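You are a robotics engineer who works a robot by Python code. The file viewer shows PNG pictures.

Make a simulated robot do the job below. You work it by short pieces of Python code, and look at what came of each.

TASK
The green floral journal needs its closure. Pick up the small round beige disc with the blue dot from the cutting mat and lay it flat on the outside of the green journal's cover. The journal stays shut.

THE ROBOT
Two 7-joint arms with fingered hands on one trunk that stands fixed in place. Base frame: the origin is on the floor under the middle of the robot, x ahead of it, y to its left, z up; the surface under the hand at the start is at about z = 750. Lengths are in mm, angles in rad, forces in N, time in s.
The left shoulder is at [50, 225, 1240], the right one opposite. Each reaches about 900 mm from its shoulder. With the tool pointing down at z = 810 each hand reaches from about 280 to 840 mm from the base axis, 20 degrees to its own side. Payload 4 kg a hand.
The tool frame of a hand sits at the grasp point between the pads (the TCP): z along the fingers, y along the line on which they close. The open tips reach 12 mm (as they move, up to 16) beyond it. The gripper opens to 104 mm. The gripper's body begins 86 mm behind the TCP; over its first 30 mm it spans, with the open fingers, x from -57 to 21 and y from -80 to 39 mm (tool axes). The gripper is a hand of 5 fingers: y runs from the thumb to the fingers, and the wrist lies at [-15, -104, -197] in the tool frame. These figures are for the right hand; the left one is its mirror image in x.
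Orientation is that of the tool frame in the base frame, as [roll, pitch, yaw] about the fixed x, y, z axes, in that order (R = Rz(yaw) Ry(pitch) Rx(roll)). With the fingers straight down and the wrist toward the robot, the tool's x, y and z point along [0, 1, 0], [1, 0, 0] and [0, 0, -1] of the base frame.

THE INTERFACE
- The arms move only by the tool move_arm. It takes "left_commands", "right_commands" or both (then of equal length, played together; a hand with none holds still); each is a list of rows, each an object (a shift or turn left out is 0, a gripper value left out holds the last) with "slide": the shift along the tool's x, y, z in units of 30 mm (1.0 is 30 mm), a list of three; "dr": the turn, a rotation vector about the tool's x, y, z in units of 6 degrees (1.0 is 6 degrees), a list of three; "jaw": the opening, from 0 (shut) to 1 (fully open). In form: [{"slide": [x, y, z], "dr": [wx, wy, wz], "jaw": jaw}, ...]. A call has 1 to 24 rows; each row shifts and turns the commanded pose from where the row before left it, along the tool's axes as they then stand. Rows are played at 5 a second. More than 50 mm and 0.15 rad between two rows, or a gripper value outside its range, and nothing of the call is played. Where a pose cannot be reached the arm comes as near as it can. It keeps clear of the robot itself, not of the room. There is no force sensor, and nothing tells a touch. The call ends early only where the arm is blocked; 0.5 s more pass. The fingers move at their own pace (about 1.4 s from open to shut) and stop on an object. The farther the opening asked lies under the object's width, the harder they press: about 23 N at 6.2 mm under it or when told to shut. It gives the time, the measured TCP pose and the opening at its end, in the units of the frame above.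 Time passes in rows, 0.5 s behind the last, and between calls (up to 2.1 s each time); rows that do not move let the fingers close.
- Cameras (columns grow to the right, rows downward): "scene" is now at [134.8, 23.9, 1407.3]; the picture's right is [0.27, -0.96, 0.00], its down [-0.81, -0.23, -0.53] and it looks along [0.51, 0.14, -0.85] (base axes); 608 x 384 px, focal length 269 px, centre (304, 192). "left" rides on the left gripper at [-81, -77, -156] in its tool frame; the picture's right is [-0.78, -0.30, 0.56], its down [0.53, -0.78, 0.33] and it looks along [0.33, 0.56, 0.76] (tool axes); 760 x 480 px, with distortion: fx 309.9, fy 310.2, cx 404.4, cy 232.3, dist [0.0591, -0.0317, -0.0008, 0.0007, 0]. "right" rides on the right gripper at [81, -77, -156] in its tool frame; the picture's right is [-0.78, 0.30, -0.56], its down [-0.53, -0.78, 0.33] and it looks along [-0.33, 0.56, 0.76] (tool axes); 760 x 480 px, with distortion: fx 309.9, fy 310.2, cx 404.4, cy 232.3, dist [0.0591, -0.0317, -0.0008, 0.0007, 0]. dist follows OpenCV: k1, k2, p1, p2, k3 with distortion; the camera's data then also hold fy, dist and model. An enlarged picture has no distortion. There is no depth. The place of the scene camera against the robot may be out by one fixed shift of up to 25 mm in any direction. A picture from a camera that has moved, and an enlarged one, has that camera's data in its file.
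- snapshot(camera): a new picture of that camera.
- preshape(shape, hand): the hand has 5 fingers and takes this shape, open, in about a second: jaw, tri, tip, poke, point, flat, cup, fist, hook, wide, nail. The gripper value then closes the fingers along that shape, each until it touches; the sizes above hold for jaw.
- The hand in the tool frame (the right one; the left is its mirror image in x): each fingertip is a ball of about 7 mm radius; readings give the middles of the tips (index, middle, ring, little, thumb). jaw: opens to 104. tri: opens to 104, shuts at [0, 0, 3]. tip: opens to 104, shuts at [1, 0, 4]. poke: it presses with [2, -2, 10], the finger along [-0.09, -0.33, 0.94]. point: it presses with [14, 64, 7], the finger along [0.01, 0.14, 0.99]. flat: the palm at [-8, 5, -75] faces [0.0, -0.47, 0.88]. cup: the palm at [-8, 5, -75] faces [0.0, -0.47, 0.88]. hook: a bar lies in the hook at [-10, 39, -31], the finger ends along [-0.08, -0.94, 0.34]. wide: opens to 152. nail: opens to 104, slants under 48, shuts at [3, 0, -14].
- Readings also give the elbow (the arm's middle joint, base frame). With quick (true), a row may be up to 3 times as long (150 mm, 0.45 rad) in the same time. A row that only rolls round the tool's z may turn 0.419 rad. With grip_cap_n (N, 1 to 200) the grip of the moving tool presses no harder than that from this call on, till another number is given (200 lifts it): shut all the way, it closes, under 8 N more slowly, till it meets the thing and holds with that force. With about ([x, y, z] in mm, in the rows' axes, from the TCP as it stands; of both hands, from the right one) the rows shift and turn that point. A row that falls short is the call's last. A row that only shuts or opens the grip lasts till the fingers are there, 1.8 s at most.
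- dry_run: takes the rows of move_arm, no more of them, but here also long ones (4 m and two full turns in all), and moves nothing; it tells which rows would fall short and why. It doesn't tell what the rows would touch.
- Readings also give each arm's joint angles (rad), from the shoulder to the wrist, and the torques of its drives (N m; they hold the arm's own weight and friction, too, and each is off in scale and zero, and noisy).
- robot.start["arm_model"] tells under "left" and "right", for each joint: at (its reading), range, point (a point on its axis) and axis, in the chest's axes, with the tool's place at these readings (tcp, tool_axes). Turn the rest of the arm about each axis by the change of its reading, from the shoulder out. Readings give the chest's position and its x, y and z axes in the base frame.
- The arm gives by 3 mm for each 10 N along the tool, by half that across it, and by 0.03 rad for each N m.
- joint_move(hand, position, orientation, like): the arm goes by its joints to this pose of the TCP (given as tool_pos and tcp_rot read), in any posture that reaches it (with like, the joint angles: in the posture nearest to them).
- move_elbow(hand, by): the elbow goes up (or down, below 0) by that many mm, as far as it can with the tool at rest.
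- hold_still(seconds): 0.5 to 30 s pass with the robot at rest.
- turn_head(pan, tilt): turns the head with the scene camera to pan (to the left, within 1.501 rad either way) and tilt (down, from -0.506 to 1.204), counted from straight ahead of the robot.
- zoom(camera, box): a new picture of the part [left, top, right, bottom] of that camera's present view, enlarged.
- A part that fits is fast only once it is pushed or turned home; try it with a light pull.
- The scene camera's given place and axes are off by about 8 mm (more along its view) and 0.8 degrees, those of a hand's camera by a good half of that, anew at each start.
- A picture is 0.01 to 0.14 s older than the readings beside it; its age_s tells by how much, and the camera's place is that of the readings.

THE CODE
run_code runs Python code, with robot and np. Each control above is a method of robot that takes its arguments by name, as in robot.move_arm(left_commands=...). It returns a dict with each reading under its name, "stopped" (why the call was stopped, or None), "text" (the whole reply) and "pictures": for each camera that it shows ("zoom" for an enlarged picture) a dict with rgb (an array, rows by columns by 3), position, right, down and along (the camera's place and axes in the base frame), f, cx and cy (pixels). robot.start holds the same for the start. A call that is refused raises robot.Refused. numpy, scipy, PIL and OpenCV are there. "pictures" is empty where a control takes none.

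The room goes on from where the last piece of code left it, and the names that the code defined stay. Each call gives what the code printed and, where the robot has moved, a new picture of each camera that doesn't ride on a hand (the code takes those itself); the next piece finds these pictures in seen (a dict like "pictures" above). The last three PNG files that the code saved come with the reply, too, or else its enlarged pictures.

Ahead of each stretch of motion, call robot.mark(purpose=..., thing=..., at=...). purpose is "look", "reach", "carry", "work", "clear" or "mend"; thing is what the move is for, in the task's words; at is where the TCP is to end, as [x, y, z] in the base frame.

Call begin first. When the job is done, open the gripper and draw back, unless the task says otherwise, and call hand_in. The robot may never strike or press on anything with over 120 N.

Request:
begin()

```text
The code runs in /workdir/runs/start0.
clock: 0.0
left_tool_pos: [530.0, 287.7, 1002.7]
left_tcp_rot: [3.141, 0.002, 1.678]
left_opening: 103.6
left_shape: jaw
left_fingertips: [[-6.3, 57.7, 2.8], [11.2, 58.9, 3.7], [28.2, 59.4, 0.5], [43.1, 57.3, -19.3], [0.0, -59.3, 2.1]]
left_joint angles: [0.606, 0.862, -0.468, 2.066, 0.672, -1.59, 0.754]
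left_joint torques: [11.14, 3.72, 6.63, 4.39, -0.29, 0.65, -0.07]
left_elbow: [196.0, 483.2, 1056.4]
right_tool_pos: [614.4, -176.5, 1002.6]
right_tcp_rot: [-3.142, -0.001, 1.678]
right_opening: 103.5
right_shape: jaw
right_fingertips: [[6.5, 57.9, 3.1], [-10.9, 59.3, 3.5], [-28.4, 58.6, 0.4], [-43.5, 56.4, -19.1], [0.4, -59.5, 2.8]]
right_joint angles: [0.817, 0.506, -0.6, 1.759, 0.567, -1.571, 0.531]
right_joint torques: [15.78, 2.13, 4.05, 3.64, -0.35, 0.62, -0.04]
right_elbow: [287.1, -386.2, 1038.3]
chest position: [-0.1, -0.3, 1240.5]
chest axes: [[1.0, 0.0, 0.0], [0.0, 1.0, 0.0], [0.0, 0.0, 1.0]]
head pan, tilt: [0.274, 1.007]
at 0 s; pictures: scene
```

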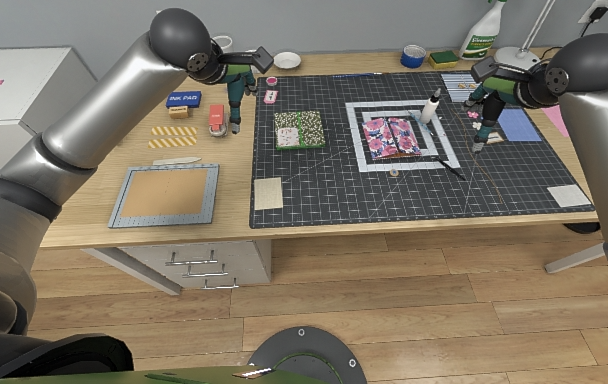

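```python
from PIL import Image
import json
print({k:(v if k!='pictures' else None) for k,v in robot.start.items() if k not in ('text',)})
s=robot.start['pictures']['scene']
print({k:v for k,v in s.items() if k!='rgb'})
z1=robot.zoom(camera='scene',box=[240,60,480,230])
z2=robot.zoom(camera='scene',box=[364,152,424,192])
z3=robot.zoom(camera='scene',box=[255,95,345,165])
for z in (z1,z2,z3):
    p=z['pictures']['zoom'];print({k:v for k,v in p.items() if k!='rgb'},p['rgb'].shape)
```

```text
{'stopped': None, 'clock': 0.0, 'left_tool_pos': [530.0, 287.7, 1002.7], 'left_tcp_rot': [3.141, 0.002, 1.678], 'left_opening': 103.6, 'left_shape': 'jaw', 'left_fingertips': [[-6.3, 57.7, 2.8], [11.2, 58.9, 3.7], [28.2, 59.4, 0.5], [43.1, 57.3, -19.3], [0.0, -59.3, 2.1]], 'left_joint angles': [0.606, 0.862, -0.468, 2.066, 0.672, -1.59, 0.754], 'left_joint torques': [11.14, 3.72, 6.63, 4.39, -0.29, 0.65, -0.07], 'left_elbow': [196.0, 483.2, 1056.4], 'right_tool_pos': [614.4, -176.5, 1002.6], 'right_tcp_rot': [-3.142, -0.001, 1.678], 'right_opening': 103.5, 'right_shape': 'jaw', 'right_fingertips': [[6.5, 57.9, 3.1], [-10.9, 59.3, 3.5], [-28.4, 58.6, 0.4], [-43.5, 56.4, -19.1], [0.4, -59.5, 2.8]], 'right_joint angles': [0.817, 0.506, -0.6, 1.759, 0.567, -1.571, 0.531], 'right_joint torques': [15.78, 2.13, 4.05, 3.64, -0.35, 0.62, -0.04], 'right_elbow': [287.1, -386.2, 1038.3], 'chest position': [-0.1, -0.3, 1240.5], 'chest axes': [[1.0, 0.0, 0.0], [0.0, 1.0, 0.0], [0.0, 0.0, 1.0]], 'head pan, tilt': [0.274, 1.007], 'pictures': None, 'arm_model': {'left': {'at': [0.60615, 0.86167, -0.46792, 2.06682, 0.6716, -1.59069, 0.75398], 'range': [[-1.15192, 2.96706], [-0.40143, 2.56563], [-2.56563, 2.56563], [0.03491, 2.51327], [-2.86234, 2.86234], [-2.00713, 2.00713], [-3.00197, 3.00197]], 'point':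 [[50.0, 155.0, 0.0], [50.0, 225.0, 0.0], [89.0, 304.7, -56.2], [198.4, 484.8, -182.7], [281.4, 429.9, -142.0], [425.0, 290.9, -40.0], [457.9, 294.4, -84.0]], 'axis': [[0.0, -1.0, 0.0], [0.8218, 0.0, 0.5697], [-0.3709, -0.759, 0.5351], [0.0152, -0.5811, -0.8137], [-0.64, 0.6196, -0.4544], [-0.4662, -0.7832, -0.4114], [-0.5979, -0.0638, 0.799]], 'slides': [False, False, False, False, False, False, False], 'tcp': [530.3, 287.0, -237.4], 'tool_axes': [[-0.1065, 0.9943, -0.0003], [0.9943, 0.1065, -0.0006], [-0.0006, -0.0004, -1.0]]}, 'right': {'at': [0.81664, 0.50684, -0.60022, 1.75929, 0.56688, -1.57027, 0.53058], 'range': [[-1.15192, 2.96706], [-0.40143, 2.56563], [-2.56563, 2.56563], [0.03491, 2.51327], [-2.86234, 2.86234], [-2.00713, 2.00713], [-3.00197, 3.00197]], 'point': [[50.0, -155.0, 0.0], [50.0, -225.0, 0.0], [116.9, -276.0, -62.9], [288.3, -385.0, -201.2], [370.4, -331.9, -156.7], [512.2, -202.6, -40.3], [545.1, -199.1, -84.2]], 'axis': [[0.0, -1.0, 0.0], [-0.6847, 0.0, -0.7289], [0.6372, -0.4855, -0.5986], [0.0947, -0.7215, 0.6859], [0.6318, 0.576, 0.5186], [0.493, -0.815, 0.3046], [0.5985, 0.0636, -0.7986]], 'slides': [False, False, False, False, False, False, False], 'tcp': [614.5, -176.7, -237.5], 'tool_axes': [[-0.1057, 0.9944, -0.0001], [0.9944, 0.1057, 0.0], [0.0, -0.0001, -1.0]]}}}
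{'position': array([ 134.8,   23.9, 1407.3]), 'right': array([ 0.2713, -0.9625,  0.    ]), 'down': array([-0.8137, -0.2293, -0.5341]), 'along': array([ 0.5141,  0.1449, -0.8454]), 'f': 269.1, 'cx': 304.0, 'cy': 192.0, 'age_s': 0.029}
{'position': array([ 134.8,   23.9, 1407.3]), 'right': array([ 0.2713, -0.9625,  0.    ]), 'down': array([-0.8137, -0.2293, -0.5341]), 'along': array([ 0.5141,  0.1449, -0.8454]), 'f': 607.8, 'cx': 177.5, 'cy': 298.2, 'age_s': 0.029} (384, 608, 3)
{'position': array([ 134.8,   23.9, 1407.3]), 'right': array([ 0.2713, -0.9625,  0.    ]), 'down': array([-0.8137, -0.2293, -0.5341]), 'along': array([ 0.5141,  0.1449, -0.8454]), 'f': 2583.2, 'cx': -560.0, 'cy': 384.0, 'age_s': 0.029} (384, 608, 3)
{'position': array([ 134.8,   23.9, 1407.3]), 'right': array([ 0.2713, -0.9625,  0.    ]), 'down': array([-0.8137, -0.2293, -0.5341]), 'along': array([ 0.5141,  0.1449, -0.8454]), 'f': 1476.1, 'cx': 325.9, 'cy': 532.1, 'age_s': 0.029} (384, 608, 3)
at 0 s; pictures: 002_zoom.png, 003_zoom.png, 004_zoom.png
```

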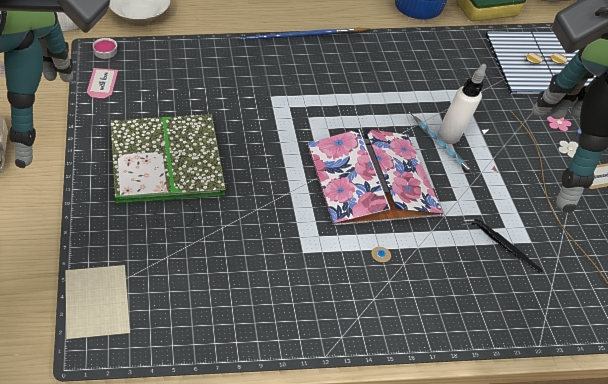

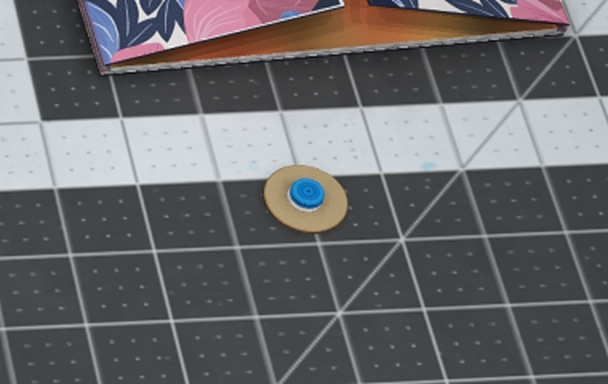

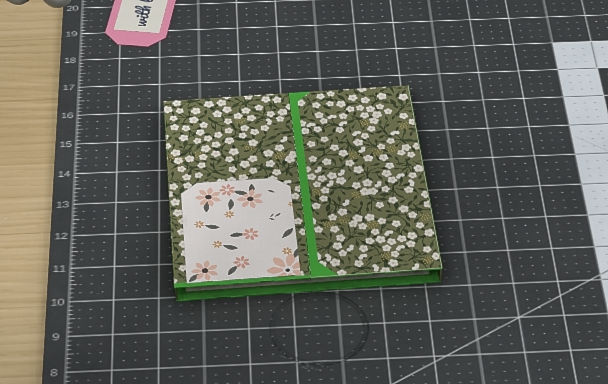

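```python
def ray(p,u,v):
    d=p['along']+p['right']*(u-p['cx'])/p['f']+p['down']*(v-p['cy'])/p['f']
    return d/np.linalg.norm(d)
def onz(p,u,v,z):
    d=ray(p,u,v);o=np.array(p['position']);return o+d*(z-o[2])/d[2]
p2=z2['pictures']['zoom'];p3=z3['pictures']['zoom']
print('disc',onz(p2,306,199,753),[onz(p2,*q,753) for q in [(264,196),(348,204),(302,165),(312,233)]])
print('blue',onz(p2,307,190,757),onz(p2,290,190,757),onz(p2,324,191,757))
for q in [(164,101),(408,86),(442,268),(174,284)]: print(onz(p3,*q,768))
for q in [(440,282),(176,301)]: print(onz(p3,*q,752))
r=robot.snapshot(camera='right');l=robot.snapshot(camera='left')
for n,x in (('right',r),('left',l)):
    p=x['pictures'][n];print({k:v for k,v in p.items() if k!='rgb'});Image.fromarray(p['rgb']).save(n+'0.png')
z=robot.zoom(camera='scene',box=[379,163,409,183]);Image.fromarray(z['pictures']['zoom']['rgb']).save('dz.png')
```

```text
disc [ 672.51214022 -106.8950617   753.        ] [array([670.11383198, -94.08414766, 753.        ]), array([ 674.12037326, -119.75656167,  753.        ]), array([ 685.65095619, -104.35743215,  753.        ]), array([ 659.76901362, -109.98773613,  753.        ])]
blue [ 672.8339728 -106.0516003  757.       ] [ 671.39218015 -100.93650472  757.        ] [ 673.88298364 -111.20368949  757.        ]
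[804.30534233 318.26096849 768.        ]
[859.26253173 174.06751419 768.        ]
[715.42832403 117.87329823 768.        ]
[661.84369939 262.89851563 768.        ]
[718.94791932 118.82303988 752.        ]
[662.92685672 263.50837686 752.        ]
{'position': array([ 529.7, -104. , 1158.9]), 'right': array([ 0.3749, -0.7409,  0.5571]), 'down': array([-0.7164, -0.613 , -0.3331]), 'along': array([ 0.5884, -0.2743, -0.7607]), 'f': 309.9, 'cx': 404.4, 'cy': 232.3, 'fy': 310.2, 'dist': array([ 0.0591, -0.0317, -0.0008,  0.0007,  0.    ]), 'model': 'radial', 'age_s': 0.028}
{'position': array([ 461.3,  197.8, 1159.5]), 'right': array([-0.2109, -0.8035, -0.5567]), 'down': array([-0.8296,  0.4484, -0.3328]), 'along': array([ 0.5171,  0.3916, -0.7611]), 'f': 309.9, 'cx': 404.4, 'cy': 232.3, 'fy': 310.2, 'dist': array([ 0.0591, -0.0317, -0.0008,  0.0007,  0.    ]), 'model': 'radial', 'age_s': 0.027}
at 0 s; pictures: right0.png, left0.png, dz.png
```

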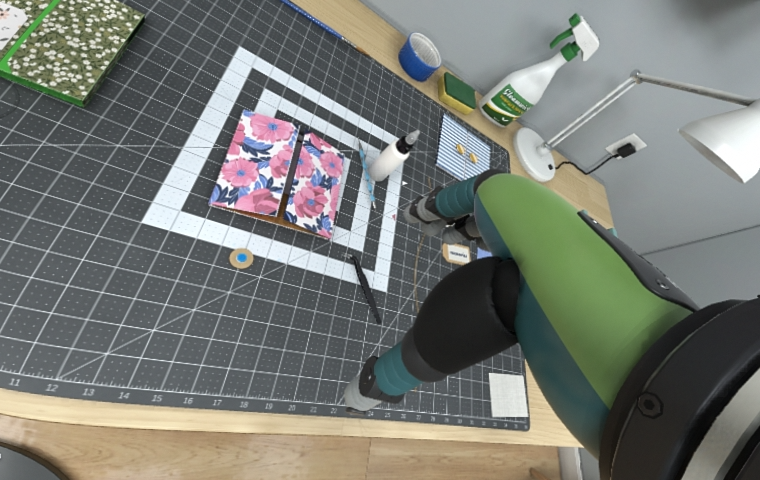

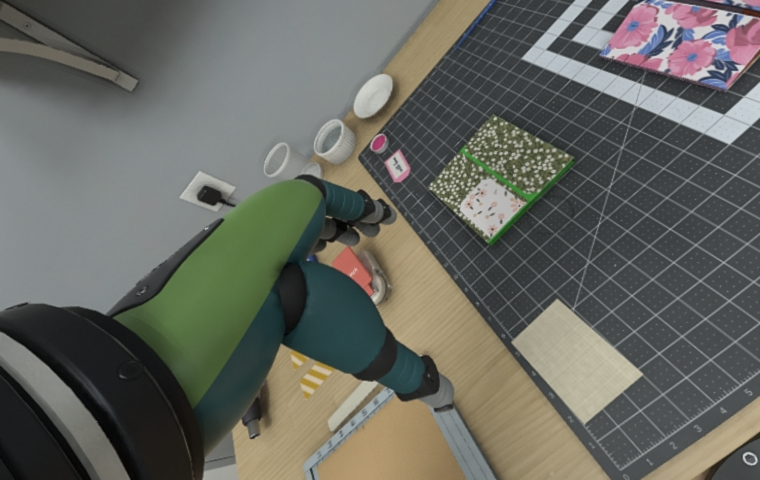

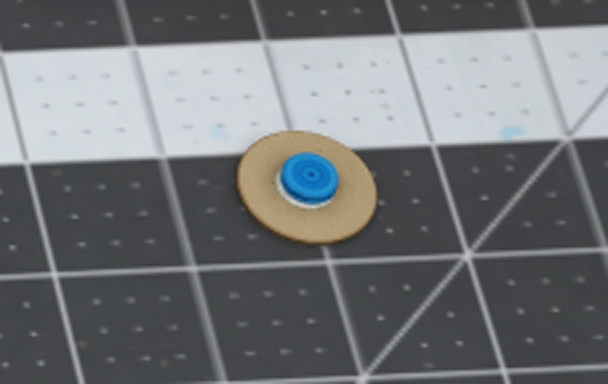

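```python
def zm(cam,box,name):
    z=robot.zoom(camera=cam,box=box);p=z['pictures']['zoom'];Image.fromarray(p['rgb']).save(name+'.png');print(name,{k:v for k,v in p.items() if k!='rgb'},p['rgb'].shape);return p
rd=zm('right',[191,228,291,288],'rd')
rj=zm('right',[0,0,190,120],'rj')
lj=zm('left',[390,100,620,250],'lj')
```

```text
rd {'position': array([ 529.7, -104. , 1158.9]), 'right': array([ 0.3749, -0.7409,  0.5571]), 'down': array([-0.7164, -0.613 , -0.3331]), 'along': array([ 0.5884, -0.2743, -0.7607]), 'f': 2433.4, 'cx': 1643.8, 'cy': 38.9, 'age_s': 0.028} (479, 760, 3)
rj {'position': array([ 529.7, -104. , 1158.9]), 'right': array([ 0.3749, -0.7409,  0.5571]), 'down': array([-0.7164, -0.613 , -0.3331]), 'along': array([ 0.5884, -0.2743, -0.7607]), 'f': 1073.9, 'cx': 1483.7, 'cy': 852.4, 'age_s': 0.028} (479, 760, 3)
lj {'position': array([ 461.3,  197.8, 1159.5]), 'right': array([-0.2109, -0.8035, -0.5567]), 'down': array([-0.8296,  0.4484, -0.3328]), 'along': array([ 0.5171,  0.3916, -0.7611]), 'f': 999.9, 'cx': 62.7, 'cy': 421.8, 'age_s': 0.027} (479, 760, 3)
at 0 s; pictures: rd.png, rj.png, lj.png
```

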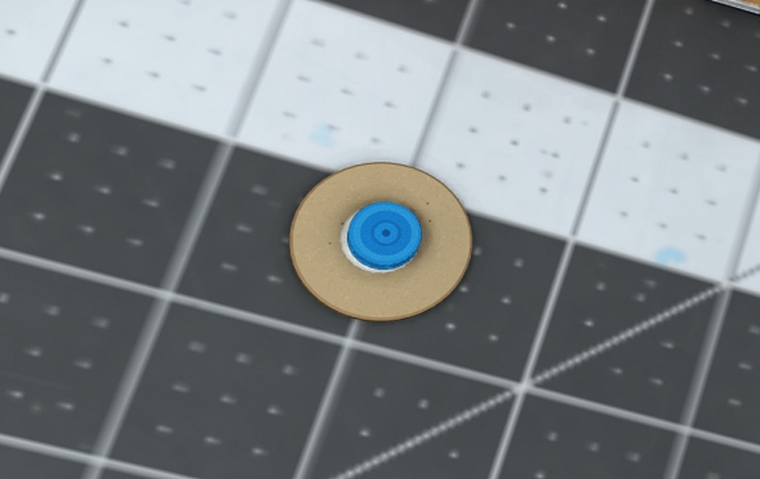

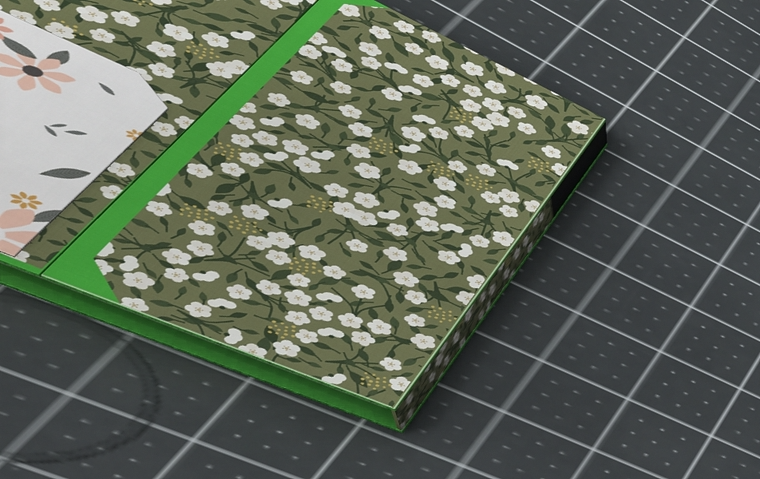

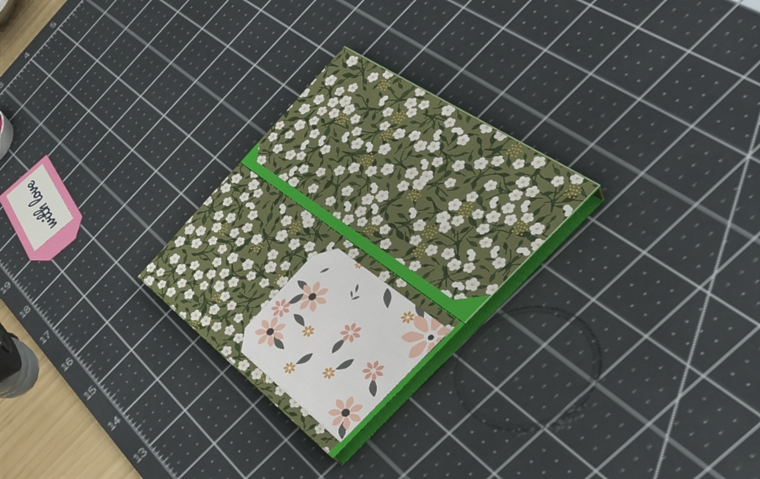

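```python
def tri(obs):
    A=np.zeros((3,3));b=np.zeros(3);rs=[]
    for p,u,v in obs:
        d=ray(p,u,v);o=np.array(p['position']);M=np.eye(3)-np.outer(d,d);A+=M;b+=M@o;rs.append((M,o))
    X=np.linalg.solve(A,b);return X.round(1),[round(float(np.linalg.norm(M@(X-o))),1) for M,o in rs]
np.set_printoptions(suppress=True,precision=2)
print('near right top', tri([(rj,395,407),(lj,599,185)]),tri([(rj,395,407),(lj,599,185),(p3,442,268)]))
print('near right bot', tri([(rj,402,431),(lj,603,197)]))
print('far right top', tri([(rj,604,119),(lj,345,46)]),tri([(rj,604,119),(lj,345,46),(p3,408,86)]))
print('near mid top', tri([(rj,41,274),(lj,457,324)]))
print('near left', tri([(lj,332,454),(p3,174,284)]))
print('far left', tri([(lj,138,277),(p3,164,101)]))
print('blue', tri([(rd,386,233),(p2,308,190)]))
for z in (745,750,755):
    print(z,onz(rd,381,241,z),onz(p2,306,199,z), np.linalg.norm(onz(rd,290,241,z)-onz(rd,472,241,z)))
    g=[onz(rd,*q,z) for q in [(351,342),(523,386),(573,238),(619,96),(459,45),(169,294),(231,141)]]
    print(np.array(g),np.linalg.norm(g[0]-g[1]),np.linalg.norm(g[2]-g[1]),np.linalg.norm(g[2]-g[3]))
```

```text
near right top (array([699.4, 139.1, 766. ]), [2.4, 2.4]) (array([697. , 129.2, 778.4]), [5.3, 12.0, 15.0])
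near right bot (array([699.3, 138.7, 755.6]), [2.9, 2.9])
far right top (array([838.3, 195.5, 767. ]), [2.7, 2.7]) (array([831.6, 183.6, 781.2]), [6.4, 12.6, 16.3])
near mid top (array([672.6, 210. , 764.1]), [3.1, 3.1])
near left (array([640.5, 264.7, 788.3]), [10.5, 10.5])
far left (array([756. , 310.6, 808.5]), [12.4, 12.4])
blue (array([637.1, -90.7, 805.3]), [7.1, 7.1])
745 [658.14 -81.23 745.  ] [ 679.09 -108.49  745.  ] 25.779693250426725
[[ 642.77  -87.81  745.  ]
 [ 651.57 -111.96  745.  ]
 [ 675.86 -103.37  745.  ]
 [ 700.4   -94.37  745.  ]
 [ 691.64  -69.97  745.  ]
 [ 634.19  -63.65  745.  ]
 [ 658.11  -54.95  745.  ]] 25.71278539236501 25.758713362575204 26.137959309005435
750 [656.59 -81.51 750.  ] [ 674.98 -107.49  750.  ] 25.468269074896092
[[ 641.4   -88.    750.  ]
 [ 650.1  -111.87  750.  ]
 [ 674.09 -103.38  750.  ]
 [ 698.34  -94.49  750.  ]
 [ 689.68  -70.39  750.  ]
 [ 632.92  -64.14  750.  ]
 [ 656.56  -55.54  750.  ]] 25.402169477985126 25.447542628550348 25.822207203315603
755 [655.03 -81.78 755.  ] [ 670.87 -106.5   755.  ] 25.156844899365446
[[ 640.04  -88.2   755.  ]
 [ 648.63 -111.77  755.  ]
 [ 672.33 -103.39  755.  ]
 [ 696.27  -94.6   755.  ]
 [ 687.72  -70.8   755.  ]
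 [ 631.66  -64.63  755.  ]
 [ 655.01  -56.13  755.  ]] 25.091553563605252 25.136371894525503 25.506455097625764
at 0 s; pictures: none, as the robot has not moved
```

```python
import cv2
from scipy.spatial.transform import Rotation as Rot
def proj(p,X):
    X=np.asarray(X,float);d=X-np.array(p['position'])
    zc=d@p['along'];x=d@p['right']/zc;y=d@p['down']/zc
    if 'dist' in p and p['dist'] is not None:
        k1,k2,a,b,k3=p['dist'];r2=x*x+y*y;g=1+k1*r2+k2*r2**2+k3*r2**3
        x,y=x*g+2*a*x*y+b*(r2+2*x*x), y*g+a*(r2+2*y*y)+2*b*x*y
    return np.stack([p['f']*x+p['cx'],p.get('fy',p['f'])*y+p['cy']],-1)
def ortho(p,x0,x1,y0,y1,z,s=2):
    xs=np.arange(x1,x0,-1/s);ys=np.arange(y1,y0,-1/s)
    X=np.stack(np.broadcast_arrays(xs[:,None],ys[None,:],z),-1)
    uv=proj(p,X).astype(np.float32)
    return cv2.remap(p['rgb'],uv[...,0],uv[...,1],cv2.INTER_CUBIC)
R0=r['pictures']['right'];L0=l['pictures']['left']
a=ortho(R0,520,900,-220,300,752,1.5);b=ortho(L0,520,900,-220,300,752,1.5)
Image.fromarray(np.vstack([a,b])).save('ortho.png')
def RM(rpy): return Rot.from_euler('xyz',rpy).as_matrix()
def down(yaw): return RM([np.pi,0,yaw])
def rows_to(P0,R0_,poses,jaws=None):
    rows=[];P=np.array(P0,float);Rr=R0_
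    for i,(Q,S) in enumerate(poses):
        row={'slide':(Rr.T@(np.array(Q)-P)/30).tolist(),'dr':(Rot.from_matrix(Rr.T@S).as_rotvec()/np.radians(6)).tolist()}
        if jaws is not None and jaws[i] is not None: row['jaw']=float(jaws[i])
        rows.append(row);P=np.array(Q,float);Rr=S
    return rows
st=robot.start
PL=np.array(st['left_tool_pos']);RL=RM(st['left_tcp_rot']);PR=np.array(st['right_tool_pos']);RR=RM(st['right_tcp_rot'])
d=robot.dry_run(right_commands=rows_to(PR,RR,[([656,-82,800],down(1.8)),([656,-82,750],down(1.8)),([656,-82,830],down(1.8)),([745,198,800],down(2.1)),([745,198,765],down(2.1))]));print(d['text'])
d=robot.dry_run(right_commands=rows_to(PR,RR,[([560,-300,1003],RR)]));print(d['text'])
d=robot.dry_run(left_commands=rows_to(PL,RL,[([640,-40,850],down(1.15)),([656,-82,790],down(1.15)),([656,-82,745],down(1.15)),([656,-82,820],down(1.15)),([750,200,800],down(1.5)),([750,200,760],down(1.5))]));print(d['text'])
```

```text
right hand would fall short: row 4, 5 (row 4: the arm is stretched; short by 96.0 mm and 0.105 rad; no clear posture reaches the last pose from here)
right fingertips at the last pose, as now bent (base frame): [[793.0, 232.0, 761.0], [802.0, 218.0, 760.0], [811.0, 203.0, 764.0], [816.0, 189.0, 783.0], [695.0, 168.0, 762.0]]
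every row is in reach
right fingertips at the last pose, as now bent (base frame): [[617.0, -288.0, 1000.0], [620.0, -305.0, 999.0], [622.0, -322.0, 1003.0], [621.0, -337.0, 1022.0], [501.0, -306.0, 1001.0]]
every row is in reach
left fingertips at the last pose, as now bent (base frame): [[807.0, 189.0, 756.0], [810.0, 206.0, 755.0], [812.0, 223.0, 759.0], [810.0, 238.0, 778.0], [691.0, 204.0, 758.0]]
at 0 s; pictures: scene, ortho.png
```

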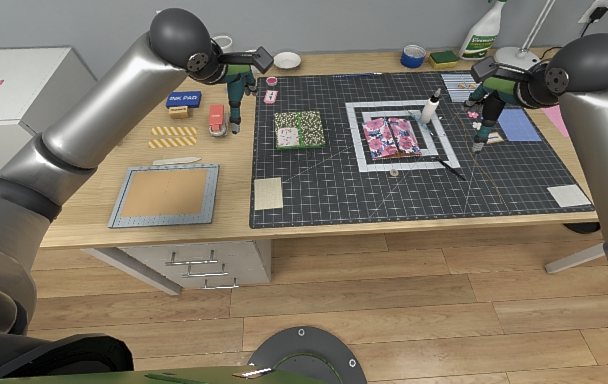

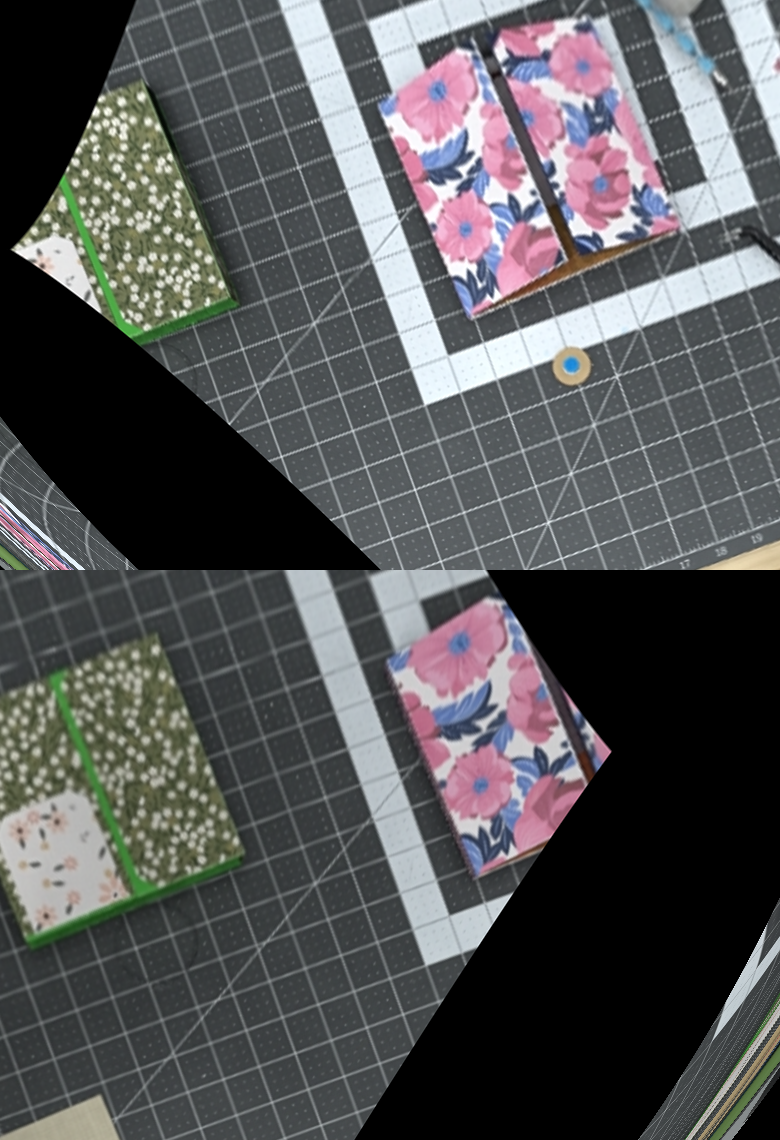

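```python
def smooth(P0,R0_,P1,R1,n):
    out=[];rv=Rot.from_matrix(R0_.T@R1).as_rotvec()
    for i in range(1,n+1):
        t=i/n;s=0.5*t+0.5*(3*t*t-2*t**3)
        out.append((np.array(P0)+(np.array(P1)-np.array(P0))*s,R0_@Rot.from_rotvec(rv*s).as_matrix()))
    return out
def show(x):
    for k in ('stopped','clock','left_tool_pos','left_tcp_rot','left_opening','left_fingertips','left_joint angles','left_joint torques','left_elbow','right_tool_pos'): print(k,x.get(k))
robot.mark(purpose='reach',thing='small round beige disc with the blue dot',at=[656,-82,755])
x=robot.preshape(shape='nail',hand='left');show(x)
P1=np.array([652,-76,835.]);R1=down(1.15)
n=13
lc=rows_to(PL,RL,smooth(PL,RL,P1,R1,n),[36/104]*n)
PR1=np.array([580,-290,1003.])
rc=rows_to(PR,RR,smooth(PR,RR,PR1,RR,6)+[(PR1,RR)]*(n-6))
x=robot.move_arm(left_commands=lc,right_commands=rc);show(x)
print(x['text'])
m1=x
L1=robot.snapshot(camera='left')['pictures']['left'];Image.fromarray(L1['rgb']).save('L1.png')
R1p=robot.snapshot(camera='right')['pictures']['right'];Image.fromarray(R1p['rgb']).save('R1.png')
```

```text
stopped None
clock 0.9
left_tool_pos [530.0, 287.7, 1002.7]
left_tcp_rot [3.141, 0.002, 1.678]
left_opening 103.2
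left_fingertips [[0.0, 57.9, 2.9], [9.0, -3.1, -43.4], [25.4, -8.4, -51.0], [36.8, -8.6, -56.0], [0.0, -59.3, 2.1]]
left_joint angles [0.606, 0.862, -0.468, 2.066, 0.672, -1.592, 0.754]
left_joint torques [11.15, 3.95, 6.56, 3.97, -0.25, 0.62, -0.08]
left_elbow [196.0, 483.2, 1056.4]
right_tool_pos [614.4, -176.5, 1002.6]
stopped None
clock 4.0
left_tool_pos [652.2, -76.9, 833.8]
left_tcp_rot [-3.139, 0.0, 1.152]
left_opening 35.9
left_fingertips [[-1.2, 24.5, -14.2], [9.0, -2.8, -46.8], [24.8, -6.4, -55.2], [36.0, -8.4, -61.1], [-2.1, -26.7, -14.9]]
left_joint angles [0.866, -0.007, -0.948, 1.061, 0.41, -1.051, 0.436]
left_joint torques [15.98, -2.97, 4.15, 8.0, -0.13, 0.92, -0.05]
left_elbow [324.9, 206.4, 1021.0]
right_tool_pos [579.5, -290.8, 1003.5]
clock: 4.0
left_tool_pos: [652.2, -76.9, 833.8]
left_tcp_rot: [-3.139, 0.0, 1.152]
left_opening: 35.9
left_shape: nail
left_fingertips: [[-1.2, 24.5, -14.2], [9.0, -2.8, -46.8], [24.8, -6.4, -55.2], [36.0, -8.4, -61.1], [-2.1, -26.7, -14.9]]
left_joint angles: [0.866, -0.007, -0.948, 1.061, 0.41, -1.051, 0.436]
left_joint torques: [15.98, -2.97, 4.15, 8.0, -0.13, 0.92, -0.05]
left_elbow: [324.9, 206.4, 1021.0]
right_tool_pos: [579.5, -290.8, 1003.5]
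right_tcp_rot: [-3.142, -0.001, 1.678]
right_opening: 103.5
right_shape: jaw
right_fingertips: [[6.5, 57.9, 3.1], [-10.9, 59.3, 3.5], [-28.4, 58.6, 0.4], [-43.5, 56.4, -19.1], [0.4, -59.5, 2.8]]
right_joint angles: [0.661, 0.763, -0.414, 1.859, 0.75, -1.496, 0.407]
right_joint torques: [12.4, 5.63, 4.54, 3.24, -0.2, 0.78, -0.02]
right_elbow: [223.2, -460.3, 1048.6]
left joints allow a turn about the tool's z of: [1.047, -1.047]
right joints allow a turn about the tool's z of: [2.443, -3.316]
chest position: [-0.1, -0.3, 1240.5]
chest axes: [[1.0, 0.0, 0.0], [0.0, 1.0, 0.0], [0.0, 0.0, 1.0]]
head pan, tilt: [0.274, 1.007]
at 4 s; pictures: scene, L1.png, R1.png
```

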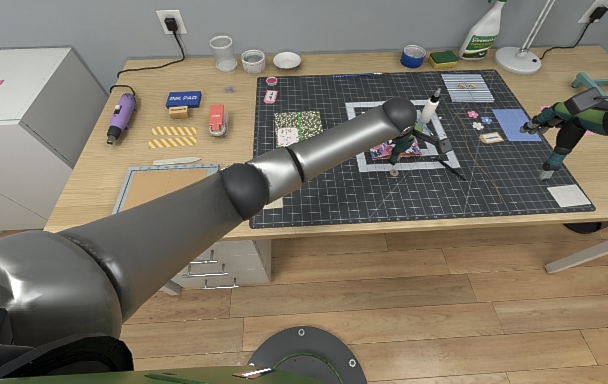

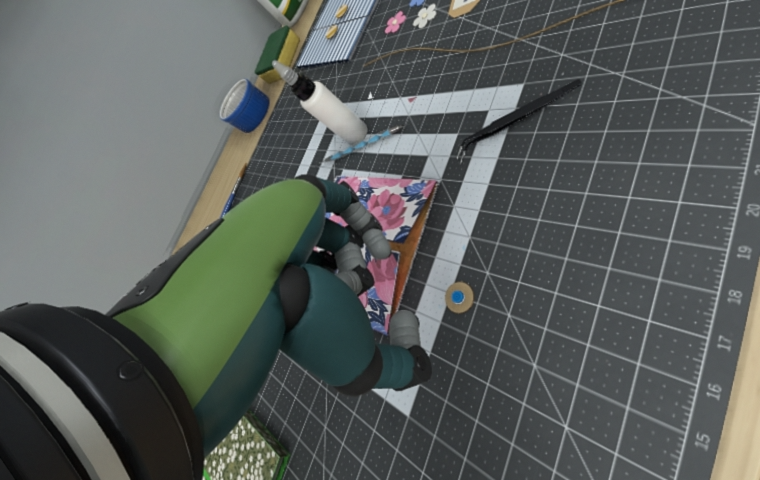

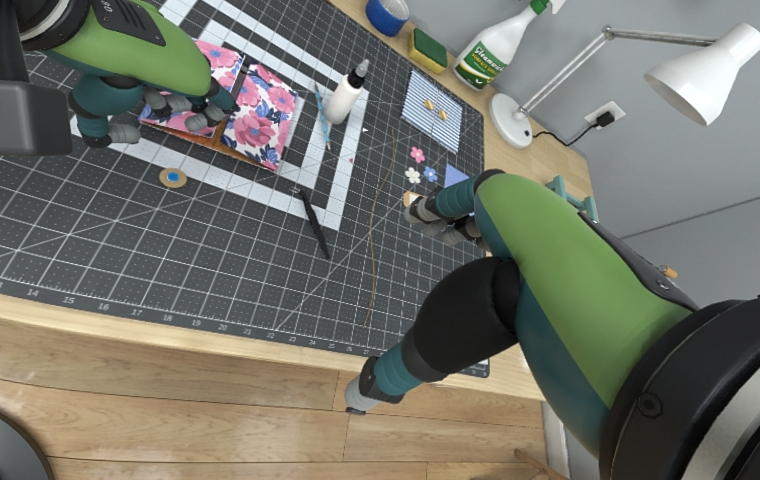

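```python
La=zm('left',[330,200,520,380],'La')
Ra=zm('right',[70,70,260,210],'Ra')
def tips(x):
    return np.array(x['left_tool_pos'])+np.array(x['left_fingertips'])@RM(x['left_tcp_rot']).T
T=tips(m1);print(T)
print(proj(La,T));print(proj(Ra,T))
a=ortho(R1p,520,800,-260,40,752,2.5);b=ortho(L1,520,800,-260,40,752,2.5)
Image.fromarray(np.hstack([a,b])).save('ortho.png')
```

```text
La {'position': array([ 549.4, -120.5,  991.2]), 'right': array([-0.59, -0.59, -0.55]), 'down': array([-0.49,  0.8 , -0.33]), 'along': array([ 0.64,  0.08, -0.76]), 'f': 833.0, 'cx': 325.6, 'cy': 86.6, 'age_s': 0.043} (479, 760, 3)
Ra {'position': array([ 495. , -217.1, 1159.6]), 'right': array([ 0.38, -0.74,  0.56]), 'down': array([-0.72, -0.61, -0.33]), 'along': array([ 0.59, -0.27, -0.76]), 'f': 1082.0, 'cx': 1199.5, 'cy': 554.0, 'age_s': 0.044} (479, 760, 3)
[[674.13 -87.97 847.94]
 [653.41 -67.59 880.61]
 [656.57 -51.7  889.02]
 [659.31 -40.66 894.92]
 [626.99 -67.98 848.77]]
[[268.73 137.91]
 [159.15 234.96]
 [ 68.82 284.22]
 [  2.5  317.56]
 [337.77 347.35]]
[[489.06 188.87]
 [355.46  95.02]
 [301.22  16.4 ]
 [263.34 -42.65]
 [274.2  227.47]]
at 4 s; pictures: La.png, Ra.png, ortho.png
```

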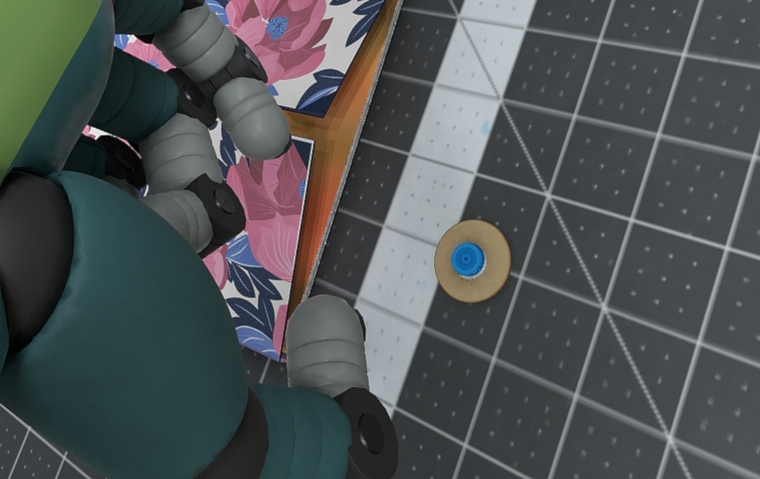

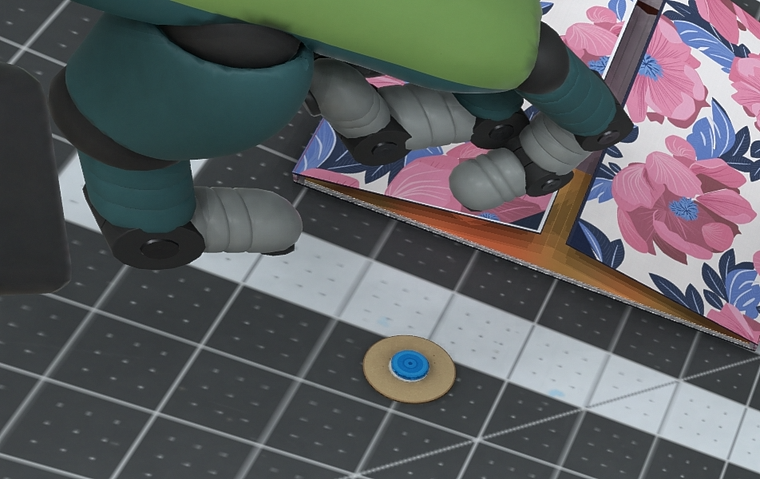

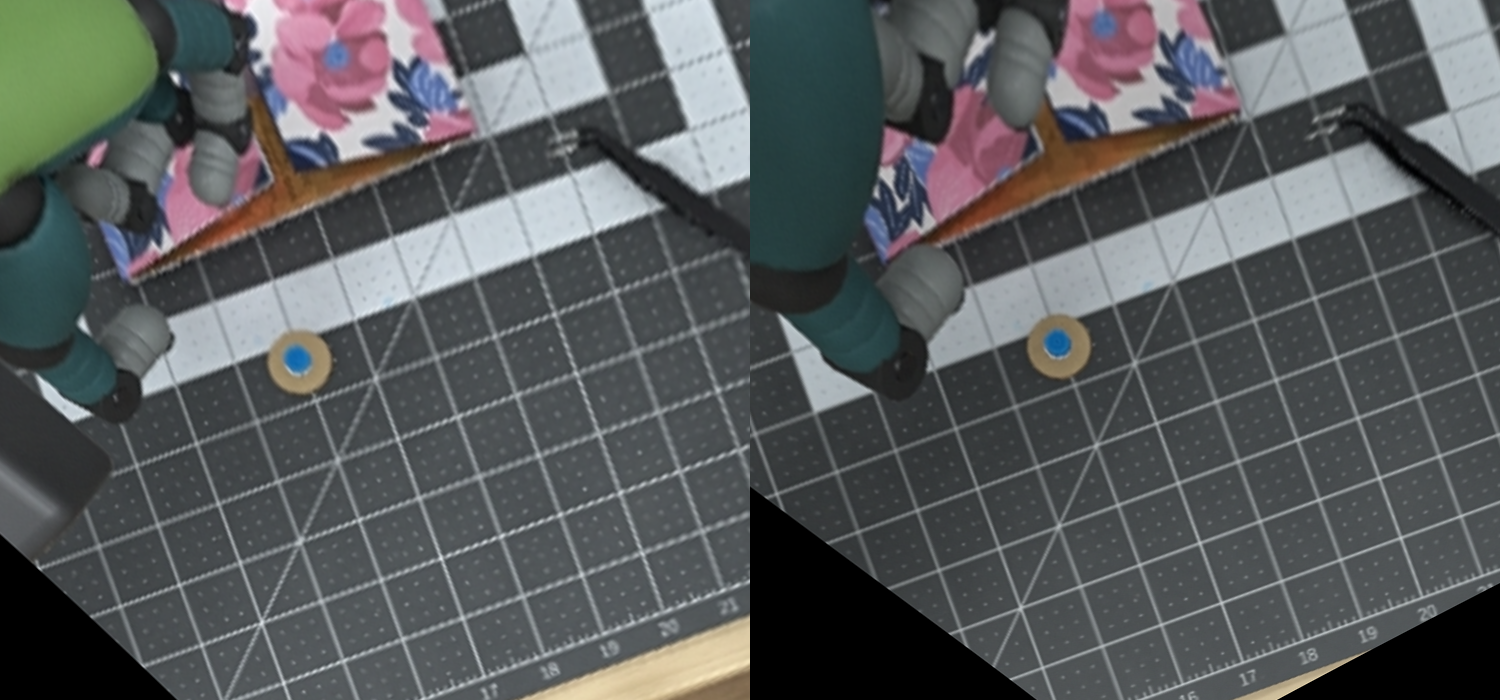

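```python
from scipy.optimize import least_squares
from scipy import ndimage as ndi
def undist_ray(p,u,v):
    if 'dist' in p and p['dist'] is not None:
        K=np.array([[p['f'],0,p['cx']],[0,p['fy'],p['cy']],[0,0,1]])
        x,y=cv2.undistortPoints(np.array([[[u,v]]],float),K,np.array(p['dist']))[0,0]
        d=p['along']+p['right']*x+p['down']*y;return d/np.linalg.norm(d)
    return ray(p,u,v)
# mat frame: origin at grid crossing next to the disc, a = mat 'up', b = mat 'left'
def matpt(m,i,j):
    x,y,z,th,s=m[:5];i=np.asarray(i,float);j=np.asarray(j,float)
    return np.stack([x+s*(i*np.cos(th)-j*np.sin(th)),y+s*(i*np.sin(th)+j*np.cos(th)),z+0*i],-1)
def detect(p,m,rng=7.0):
    g=cv2.cvtColor(p['rgb'],cv2.COLOR_RGB2GRAY).astype(np.float32);H,W=g.shape
    sat=cv2.cvtColor(p['rgb'],cv2.COLOR_RGB2HSV)[...,1].astype(np.float32)
    t=np.arange(-12,12.01,0.5)/m[4];out=[]
    for i in range(-8,14):
        for j in range(-14,19):
            I,J=np.meshgrid(i+t,j+t,indexing='ij');X=matpt(m,I,J)
            dd=(X[24,24]-p['position']);c=dd@p['along']/np.linalg.norm(dd)
            if c<0.62 or np.linalg.norm(dd)>620: continue
            uv=proj(p,X).astype(np.float32)
            if uv[...,0].min()<2 or uv[...,0].max()>W-3 or uv[...,1].min()<2 or uv[...,1].max()>H-3: continue
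            pt=cv2.remap(g,uv[...,0],uv[...,1],cv2.INTER_CUBIC);sp=cv2.remap(sat,uv[...,0],uv[...,1],cv2.INTER_LINEAR)
            if np.percentile(sp,95)>60 or np.percentile(pt,70)>115 or np.percentile(pt,5)<30: continue
            o=[]
            for ax in (1,0):
                pr=ndi.gaussian_filter1d(np.median(pt,axis=ax),1.0);pr=pr-np.median(pr);k=int(np.argmax(pr))
                if pr[k]<10 or abs(k-24)*0.5>rng: break
                w=np.clip(pr[k-5:k+6]-0.4*pr[k],0,None);o.append(((w*np.arange(k-5,k+6)).sum()/w.sum()-24)*0.5/m[4])
            if len(o)==2: out.append((i,j,*proj(p,matpt(m,i+o[0],j+o[1]))))
    return np.array(out)
def adj(p,c):
    C=np.stack([p['right'],p['down'],p['along']],1);U,_,Vt=np.linalg.svd(C);C=U@Vt
    q=dict(p);q['position']=np.array(p['position'])+C@c[:3];C2=C@Rot.from_rotvec(c[3:6]).as_matrix()
    q['right'],q['down'],q['along']=C2.T;return q
def pnp(p,m,c0=np.zeros(6),it=3):
    c=c0.copy()
    for k in range(it):
        D=detect(adj(p,c),m,8 if k==0 else 3)
        f=lambda c:(proj(adj(p,c),matpt(m,D[:,0],D[:,1]))-D[:,2:]).ravel()
        c=least_squares(f,c,loss='soft_l1',f_scale=0.3,x_scale=[1,1,1,.002,.002,.002]).x
    e=np.linalg.norm(f(c).reshape(-1,2),axis=1);return c,D[e<0.8],np.median(e)
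m0=np.array([642.5,-88.5,752,np.radians(19.7),25.4])
DD={}
for n,p in (('R0',R0),('R1',R1p),('L0',L0),('L1',L1)):
    mm=m0.copy()
    c,D,e=pnp(p,mm);DD[n]=(p,D);print(n,c[:3],np.degrees(c[3:]),len(D),e,adj(p,c)['position']-p['position'])
```

```text
R0 [ 0.04 -0.1   0.36] [-0.01  0.25  0.11] 158 0.13329627620453813 [ 0.3  -0.07 -0.22]
R1 [ 0.17 -0.46  0.51] [-0.11  0.35  0.17] 139 0.12769700258380048 [ 0.69  0.02 -0.13]
L0 [-0.45  0.03 -0.15] [-0.3   0.38  0.26] 135 0.12731883439660863 [-0.    0.32  0.36]
L1 [ 0.29  2.05 -1.32] [-0.13  0.31  0.27] 112 0.13345625337989 [-2.04  1.37  0.17]
at 4 s; pictures: none, as the robot has not moved
```

```python
names=list(DD)
def unpack(v): return v[:5],{'R':v[5:11],'L':v[11:17]},{n:v[17+6*k:23+6*k] for k,n in enumerate(names)}
def res(v):
    m,cs,ns=unpack(v);o=[]
    for n in names:
        p,D=DD[n];o.append((proj(adj(p,cs[n[0]]+ns[n]),matpt(m,D[:,0],D[:,1]))-D[:,2:]).ravel()/0.3)
        o.append(ns[n]/np.array([.4,.4,.4,.0012,.0012,.0012]))
    for c in cs.values(): o.append(c/np.array([2.5,2.5,2.5,.005,.005,.005]))
    return np.concatenate(o)
v0=np.concatenate([m0,np.zeros(12+6*len(names))])
sol=least_squares(res,v0,x_scale='jac');m,cs,ns=unpack(sol.x)
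cov=np.linalg.inv(sol.jac.T@sol.jac)
print(m,np.degrees(m[3]),np.sqrt(np.diag(cov))[:5]);print({k:(c[:3],np.degrees(c[3:])) for k,c in cs.items()})
LaC=adj(La,cs['L']+ns['L1']);RaC=adj(Ra,cs['R']+ns['R1']);rdC=adj(rd,cs['R']+ns['R0'])
ljC=adj(lj,cs['L']+ns['L0']);rjC=adj(rj,cs['R']+ns['R0'])
print('blue top',tri([(LaC,466.5,258.5),(RaC,410,363),(rdC,386,233)]))
print('disc',tri([(LaC,472.5,261),(RaC,409,368.5),(rdC,381,241)]))
print('index tip',tri([(LaC,263,133),(RaC,476,184)]),T[0])
print('thumb tip',tri([(LaC,324,330),(RaC,272,222)]),T[4])
print('thumb joint',tri([(LaC,371,434),(RaC,160,248)]))
print('pink left flap corner',tri([(LaC,313,140),(RaC,542,232)]))
print('pink right flap corner',tri([(LaC,322,116),(RaC,567,243)]))
print('near right top', tri([(rjC,395,407),(ljC,599,185)]))
print('near right bot', tri([(rjC,402,431),(ljC,603,197)]))
print('far right top', tri([(rjC,604,119),(ljC,345,46)]))
print('near mid top', tri([(rjC,41,274),(ljC,457,324)]))
Lb=zm('left',[345,215,440,275],'Lb');Lc=zm('left',[360,295,455,395],'Lc');Rb=zm('right',[95,85,245,155],'Rb')
```

```text
[642.54 -89.67 751.64   0.35  25.42] 19.896450737517608 [1.6  1.58 1.96 0.   0.06]
{'R': (array([1.44, 0.71, 0.96]), array([ 0.06,  0.23, -0.  ])), 'L': (array([ 1.15,  0.64, -1.31]), array([-0.3 ,  0.26,  0.11]))}
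blue top (array([657.8, -83.7, 755.5]), [0.5, 0.3, 0.3])
disc (array([657.4, -83.7, 752.1]), [0.5, 0.3, 0.3])
index tip (array([677.5, -86.7, 843.3]), [0.4, 0.4]) [674.13 -87.97 847.94]
thumb tip (array([635. , -64.3, 837.6]), [0.2, 0.2]) [626.99 -67.98 848.77]
thumb joint (array([608.8, -61.2, 847. ]), [0.1, 0.1])
pink left flap corner (array([720. , -81. , 771.4]), [0.1, 0.1])
pink right flap corner (array([721.7, -89.4, 773.1]), [0.0, 0.0])
near right top (array([699.3, 137.4, 762.4]), [0.5, 0.5])
near right bot (array([699.1, 137. , 751.8]), [0.0, 0.0])
far right top (array([839.2, 194.3, 762.7]), [0.4, 0.4])
near mid top (array([672.4, 208.9, 759.9]), [0.3, 0.3])
Lb {'position': array([ 549.4, -120.5,  991.2]), 'right': array([-0.59, -0.59, -0.55]), 'down': array([-0.49,  0.8 , -0.33]), 'along': array([ 0.64,  0.08, -0.76]), 'f': 2478.0, 'cx': 474.7, 'cy': 138.2, 'age_s': 0.043} (479, 760, 3)
Lc {'position': array([ 549.4, -120.5,  991.2]), 'right': array([-0.59, -0.59, -0.55]), 'down': array([-0.49,  0.8 , -0.33]), 'along': array([ 0.64,  0.08, -0.76]), 'f': 1513.2, 'cx': 365.2, 'cy': -304.9, 'age_s': 0.043} (479, 760, 3)
Rb {'position': array([ 495. , -217.1, 1159.6]), 'right': array([ 0.38, -0.74,  0.56]), 'down': array([-0.72, -0.61, -0.33]), 'along': array([ 0.59, -0.27, -0.76]), 'f': 1615.0, 'cx': 1573.9, 'cy': 810.0, 'age_s': 0.044} (479, 760, 3)
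at 4 s; pictures: Lb.png, Lc.png, Rb.png
```

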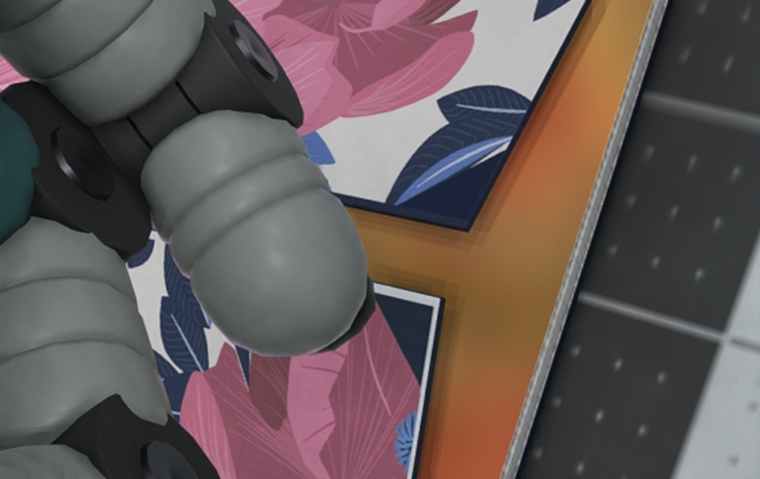

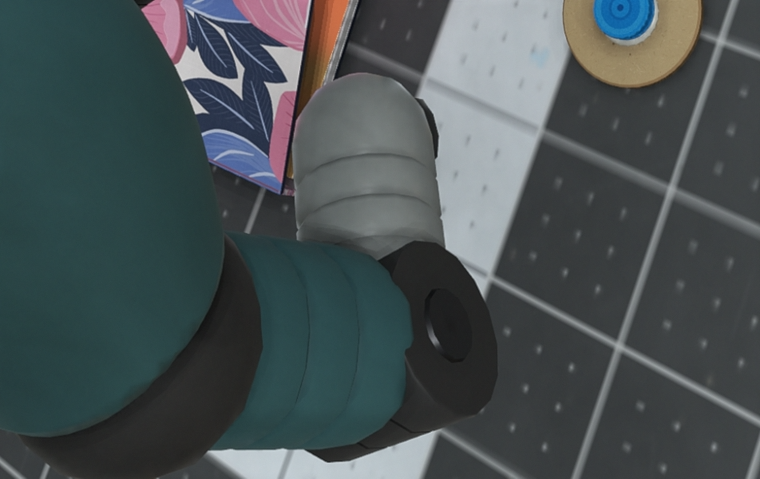

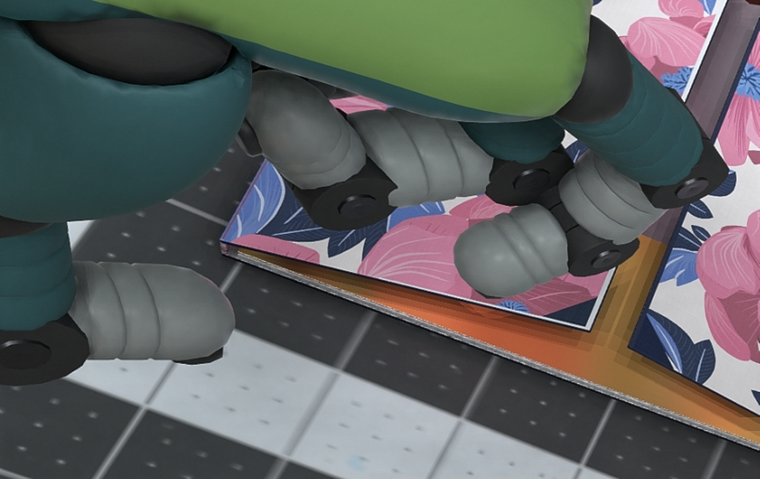

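```python
LbC=adj(Lb,cs['L']+ns['L1']);LcC=adj(Lc,cs['L']+ns['L1']);RbC=adj(Rb,cs['R']+ns['R1'])
def sphere_outline(p,X,r):
    d=X-p['position'];d=d/np.linalg.norm(d);a=np.cross(d,[0,0,1.]);a/=np.linalg.norm(a);b=np.cross(d,a)
    t=np.linspace(0,2*np.pi,40);return proj(p,X+r*(np.outer(np.cos(t),a)+np.outer(np.sin(t),b)))
ims=[]
for p in (LbC,LcC,RbC):
    im=p['rgb'].copy()
    for X in T[[0,1,4]]:
        cv2.polylines(im,[sphere_outline(p,X,7).round().astype(np.int32)],True,(255,255,0),1)
    ims.append(im)
Image.fromarray(np.vstack(ims)).save('ov.png')
Rm=RM(m1['left_tcp_rot']);Pm=np.array(m1['left_tool_pos'])
def tool(X): return Rm.T@(X-Pm)
for nm,o in [('thumb c',[(LcC,365,143),(RbC,183,312)]),('index c',[(LbC,278,272),(RbC,492,258)]),('thumb nail',[(LcC,422,99),(RbC,222,350)]),('thumb joint',[(LcC,449,324),(RbC,24,355)]),('DIP',[(LbC,252,50),(RbC,609,254)])]:
    X,e=tri(o);print(nm,X,e,tool(X))
```

```text
thumb c [634.1 -64.1 838.3] [0.2, 0.2] [  4.33 -21.75  -4.44]
index c [675.9 -87.2 845.9] [0.0, 0.0] [  0.23  25.81 -12.17]
thumb nail [633.  -72.  836.6] [0.6, 0.6] [ -3.33 -19.54  -2.75]
thumb joint [608.8 -61.6 847. ] [0.0, 0.0] [ -3.67 -45.91 -13.08]
DIP [691.8 -99.1 847.2] [0.3, 0.3] [ -4.18  45.17 -13.52]
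at 4 s; pictures: ov.png
```

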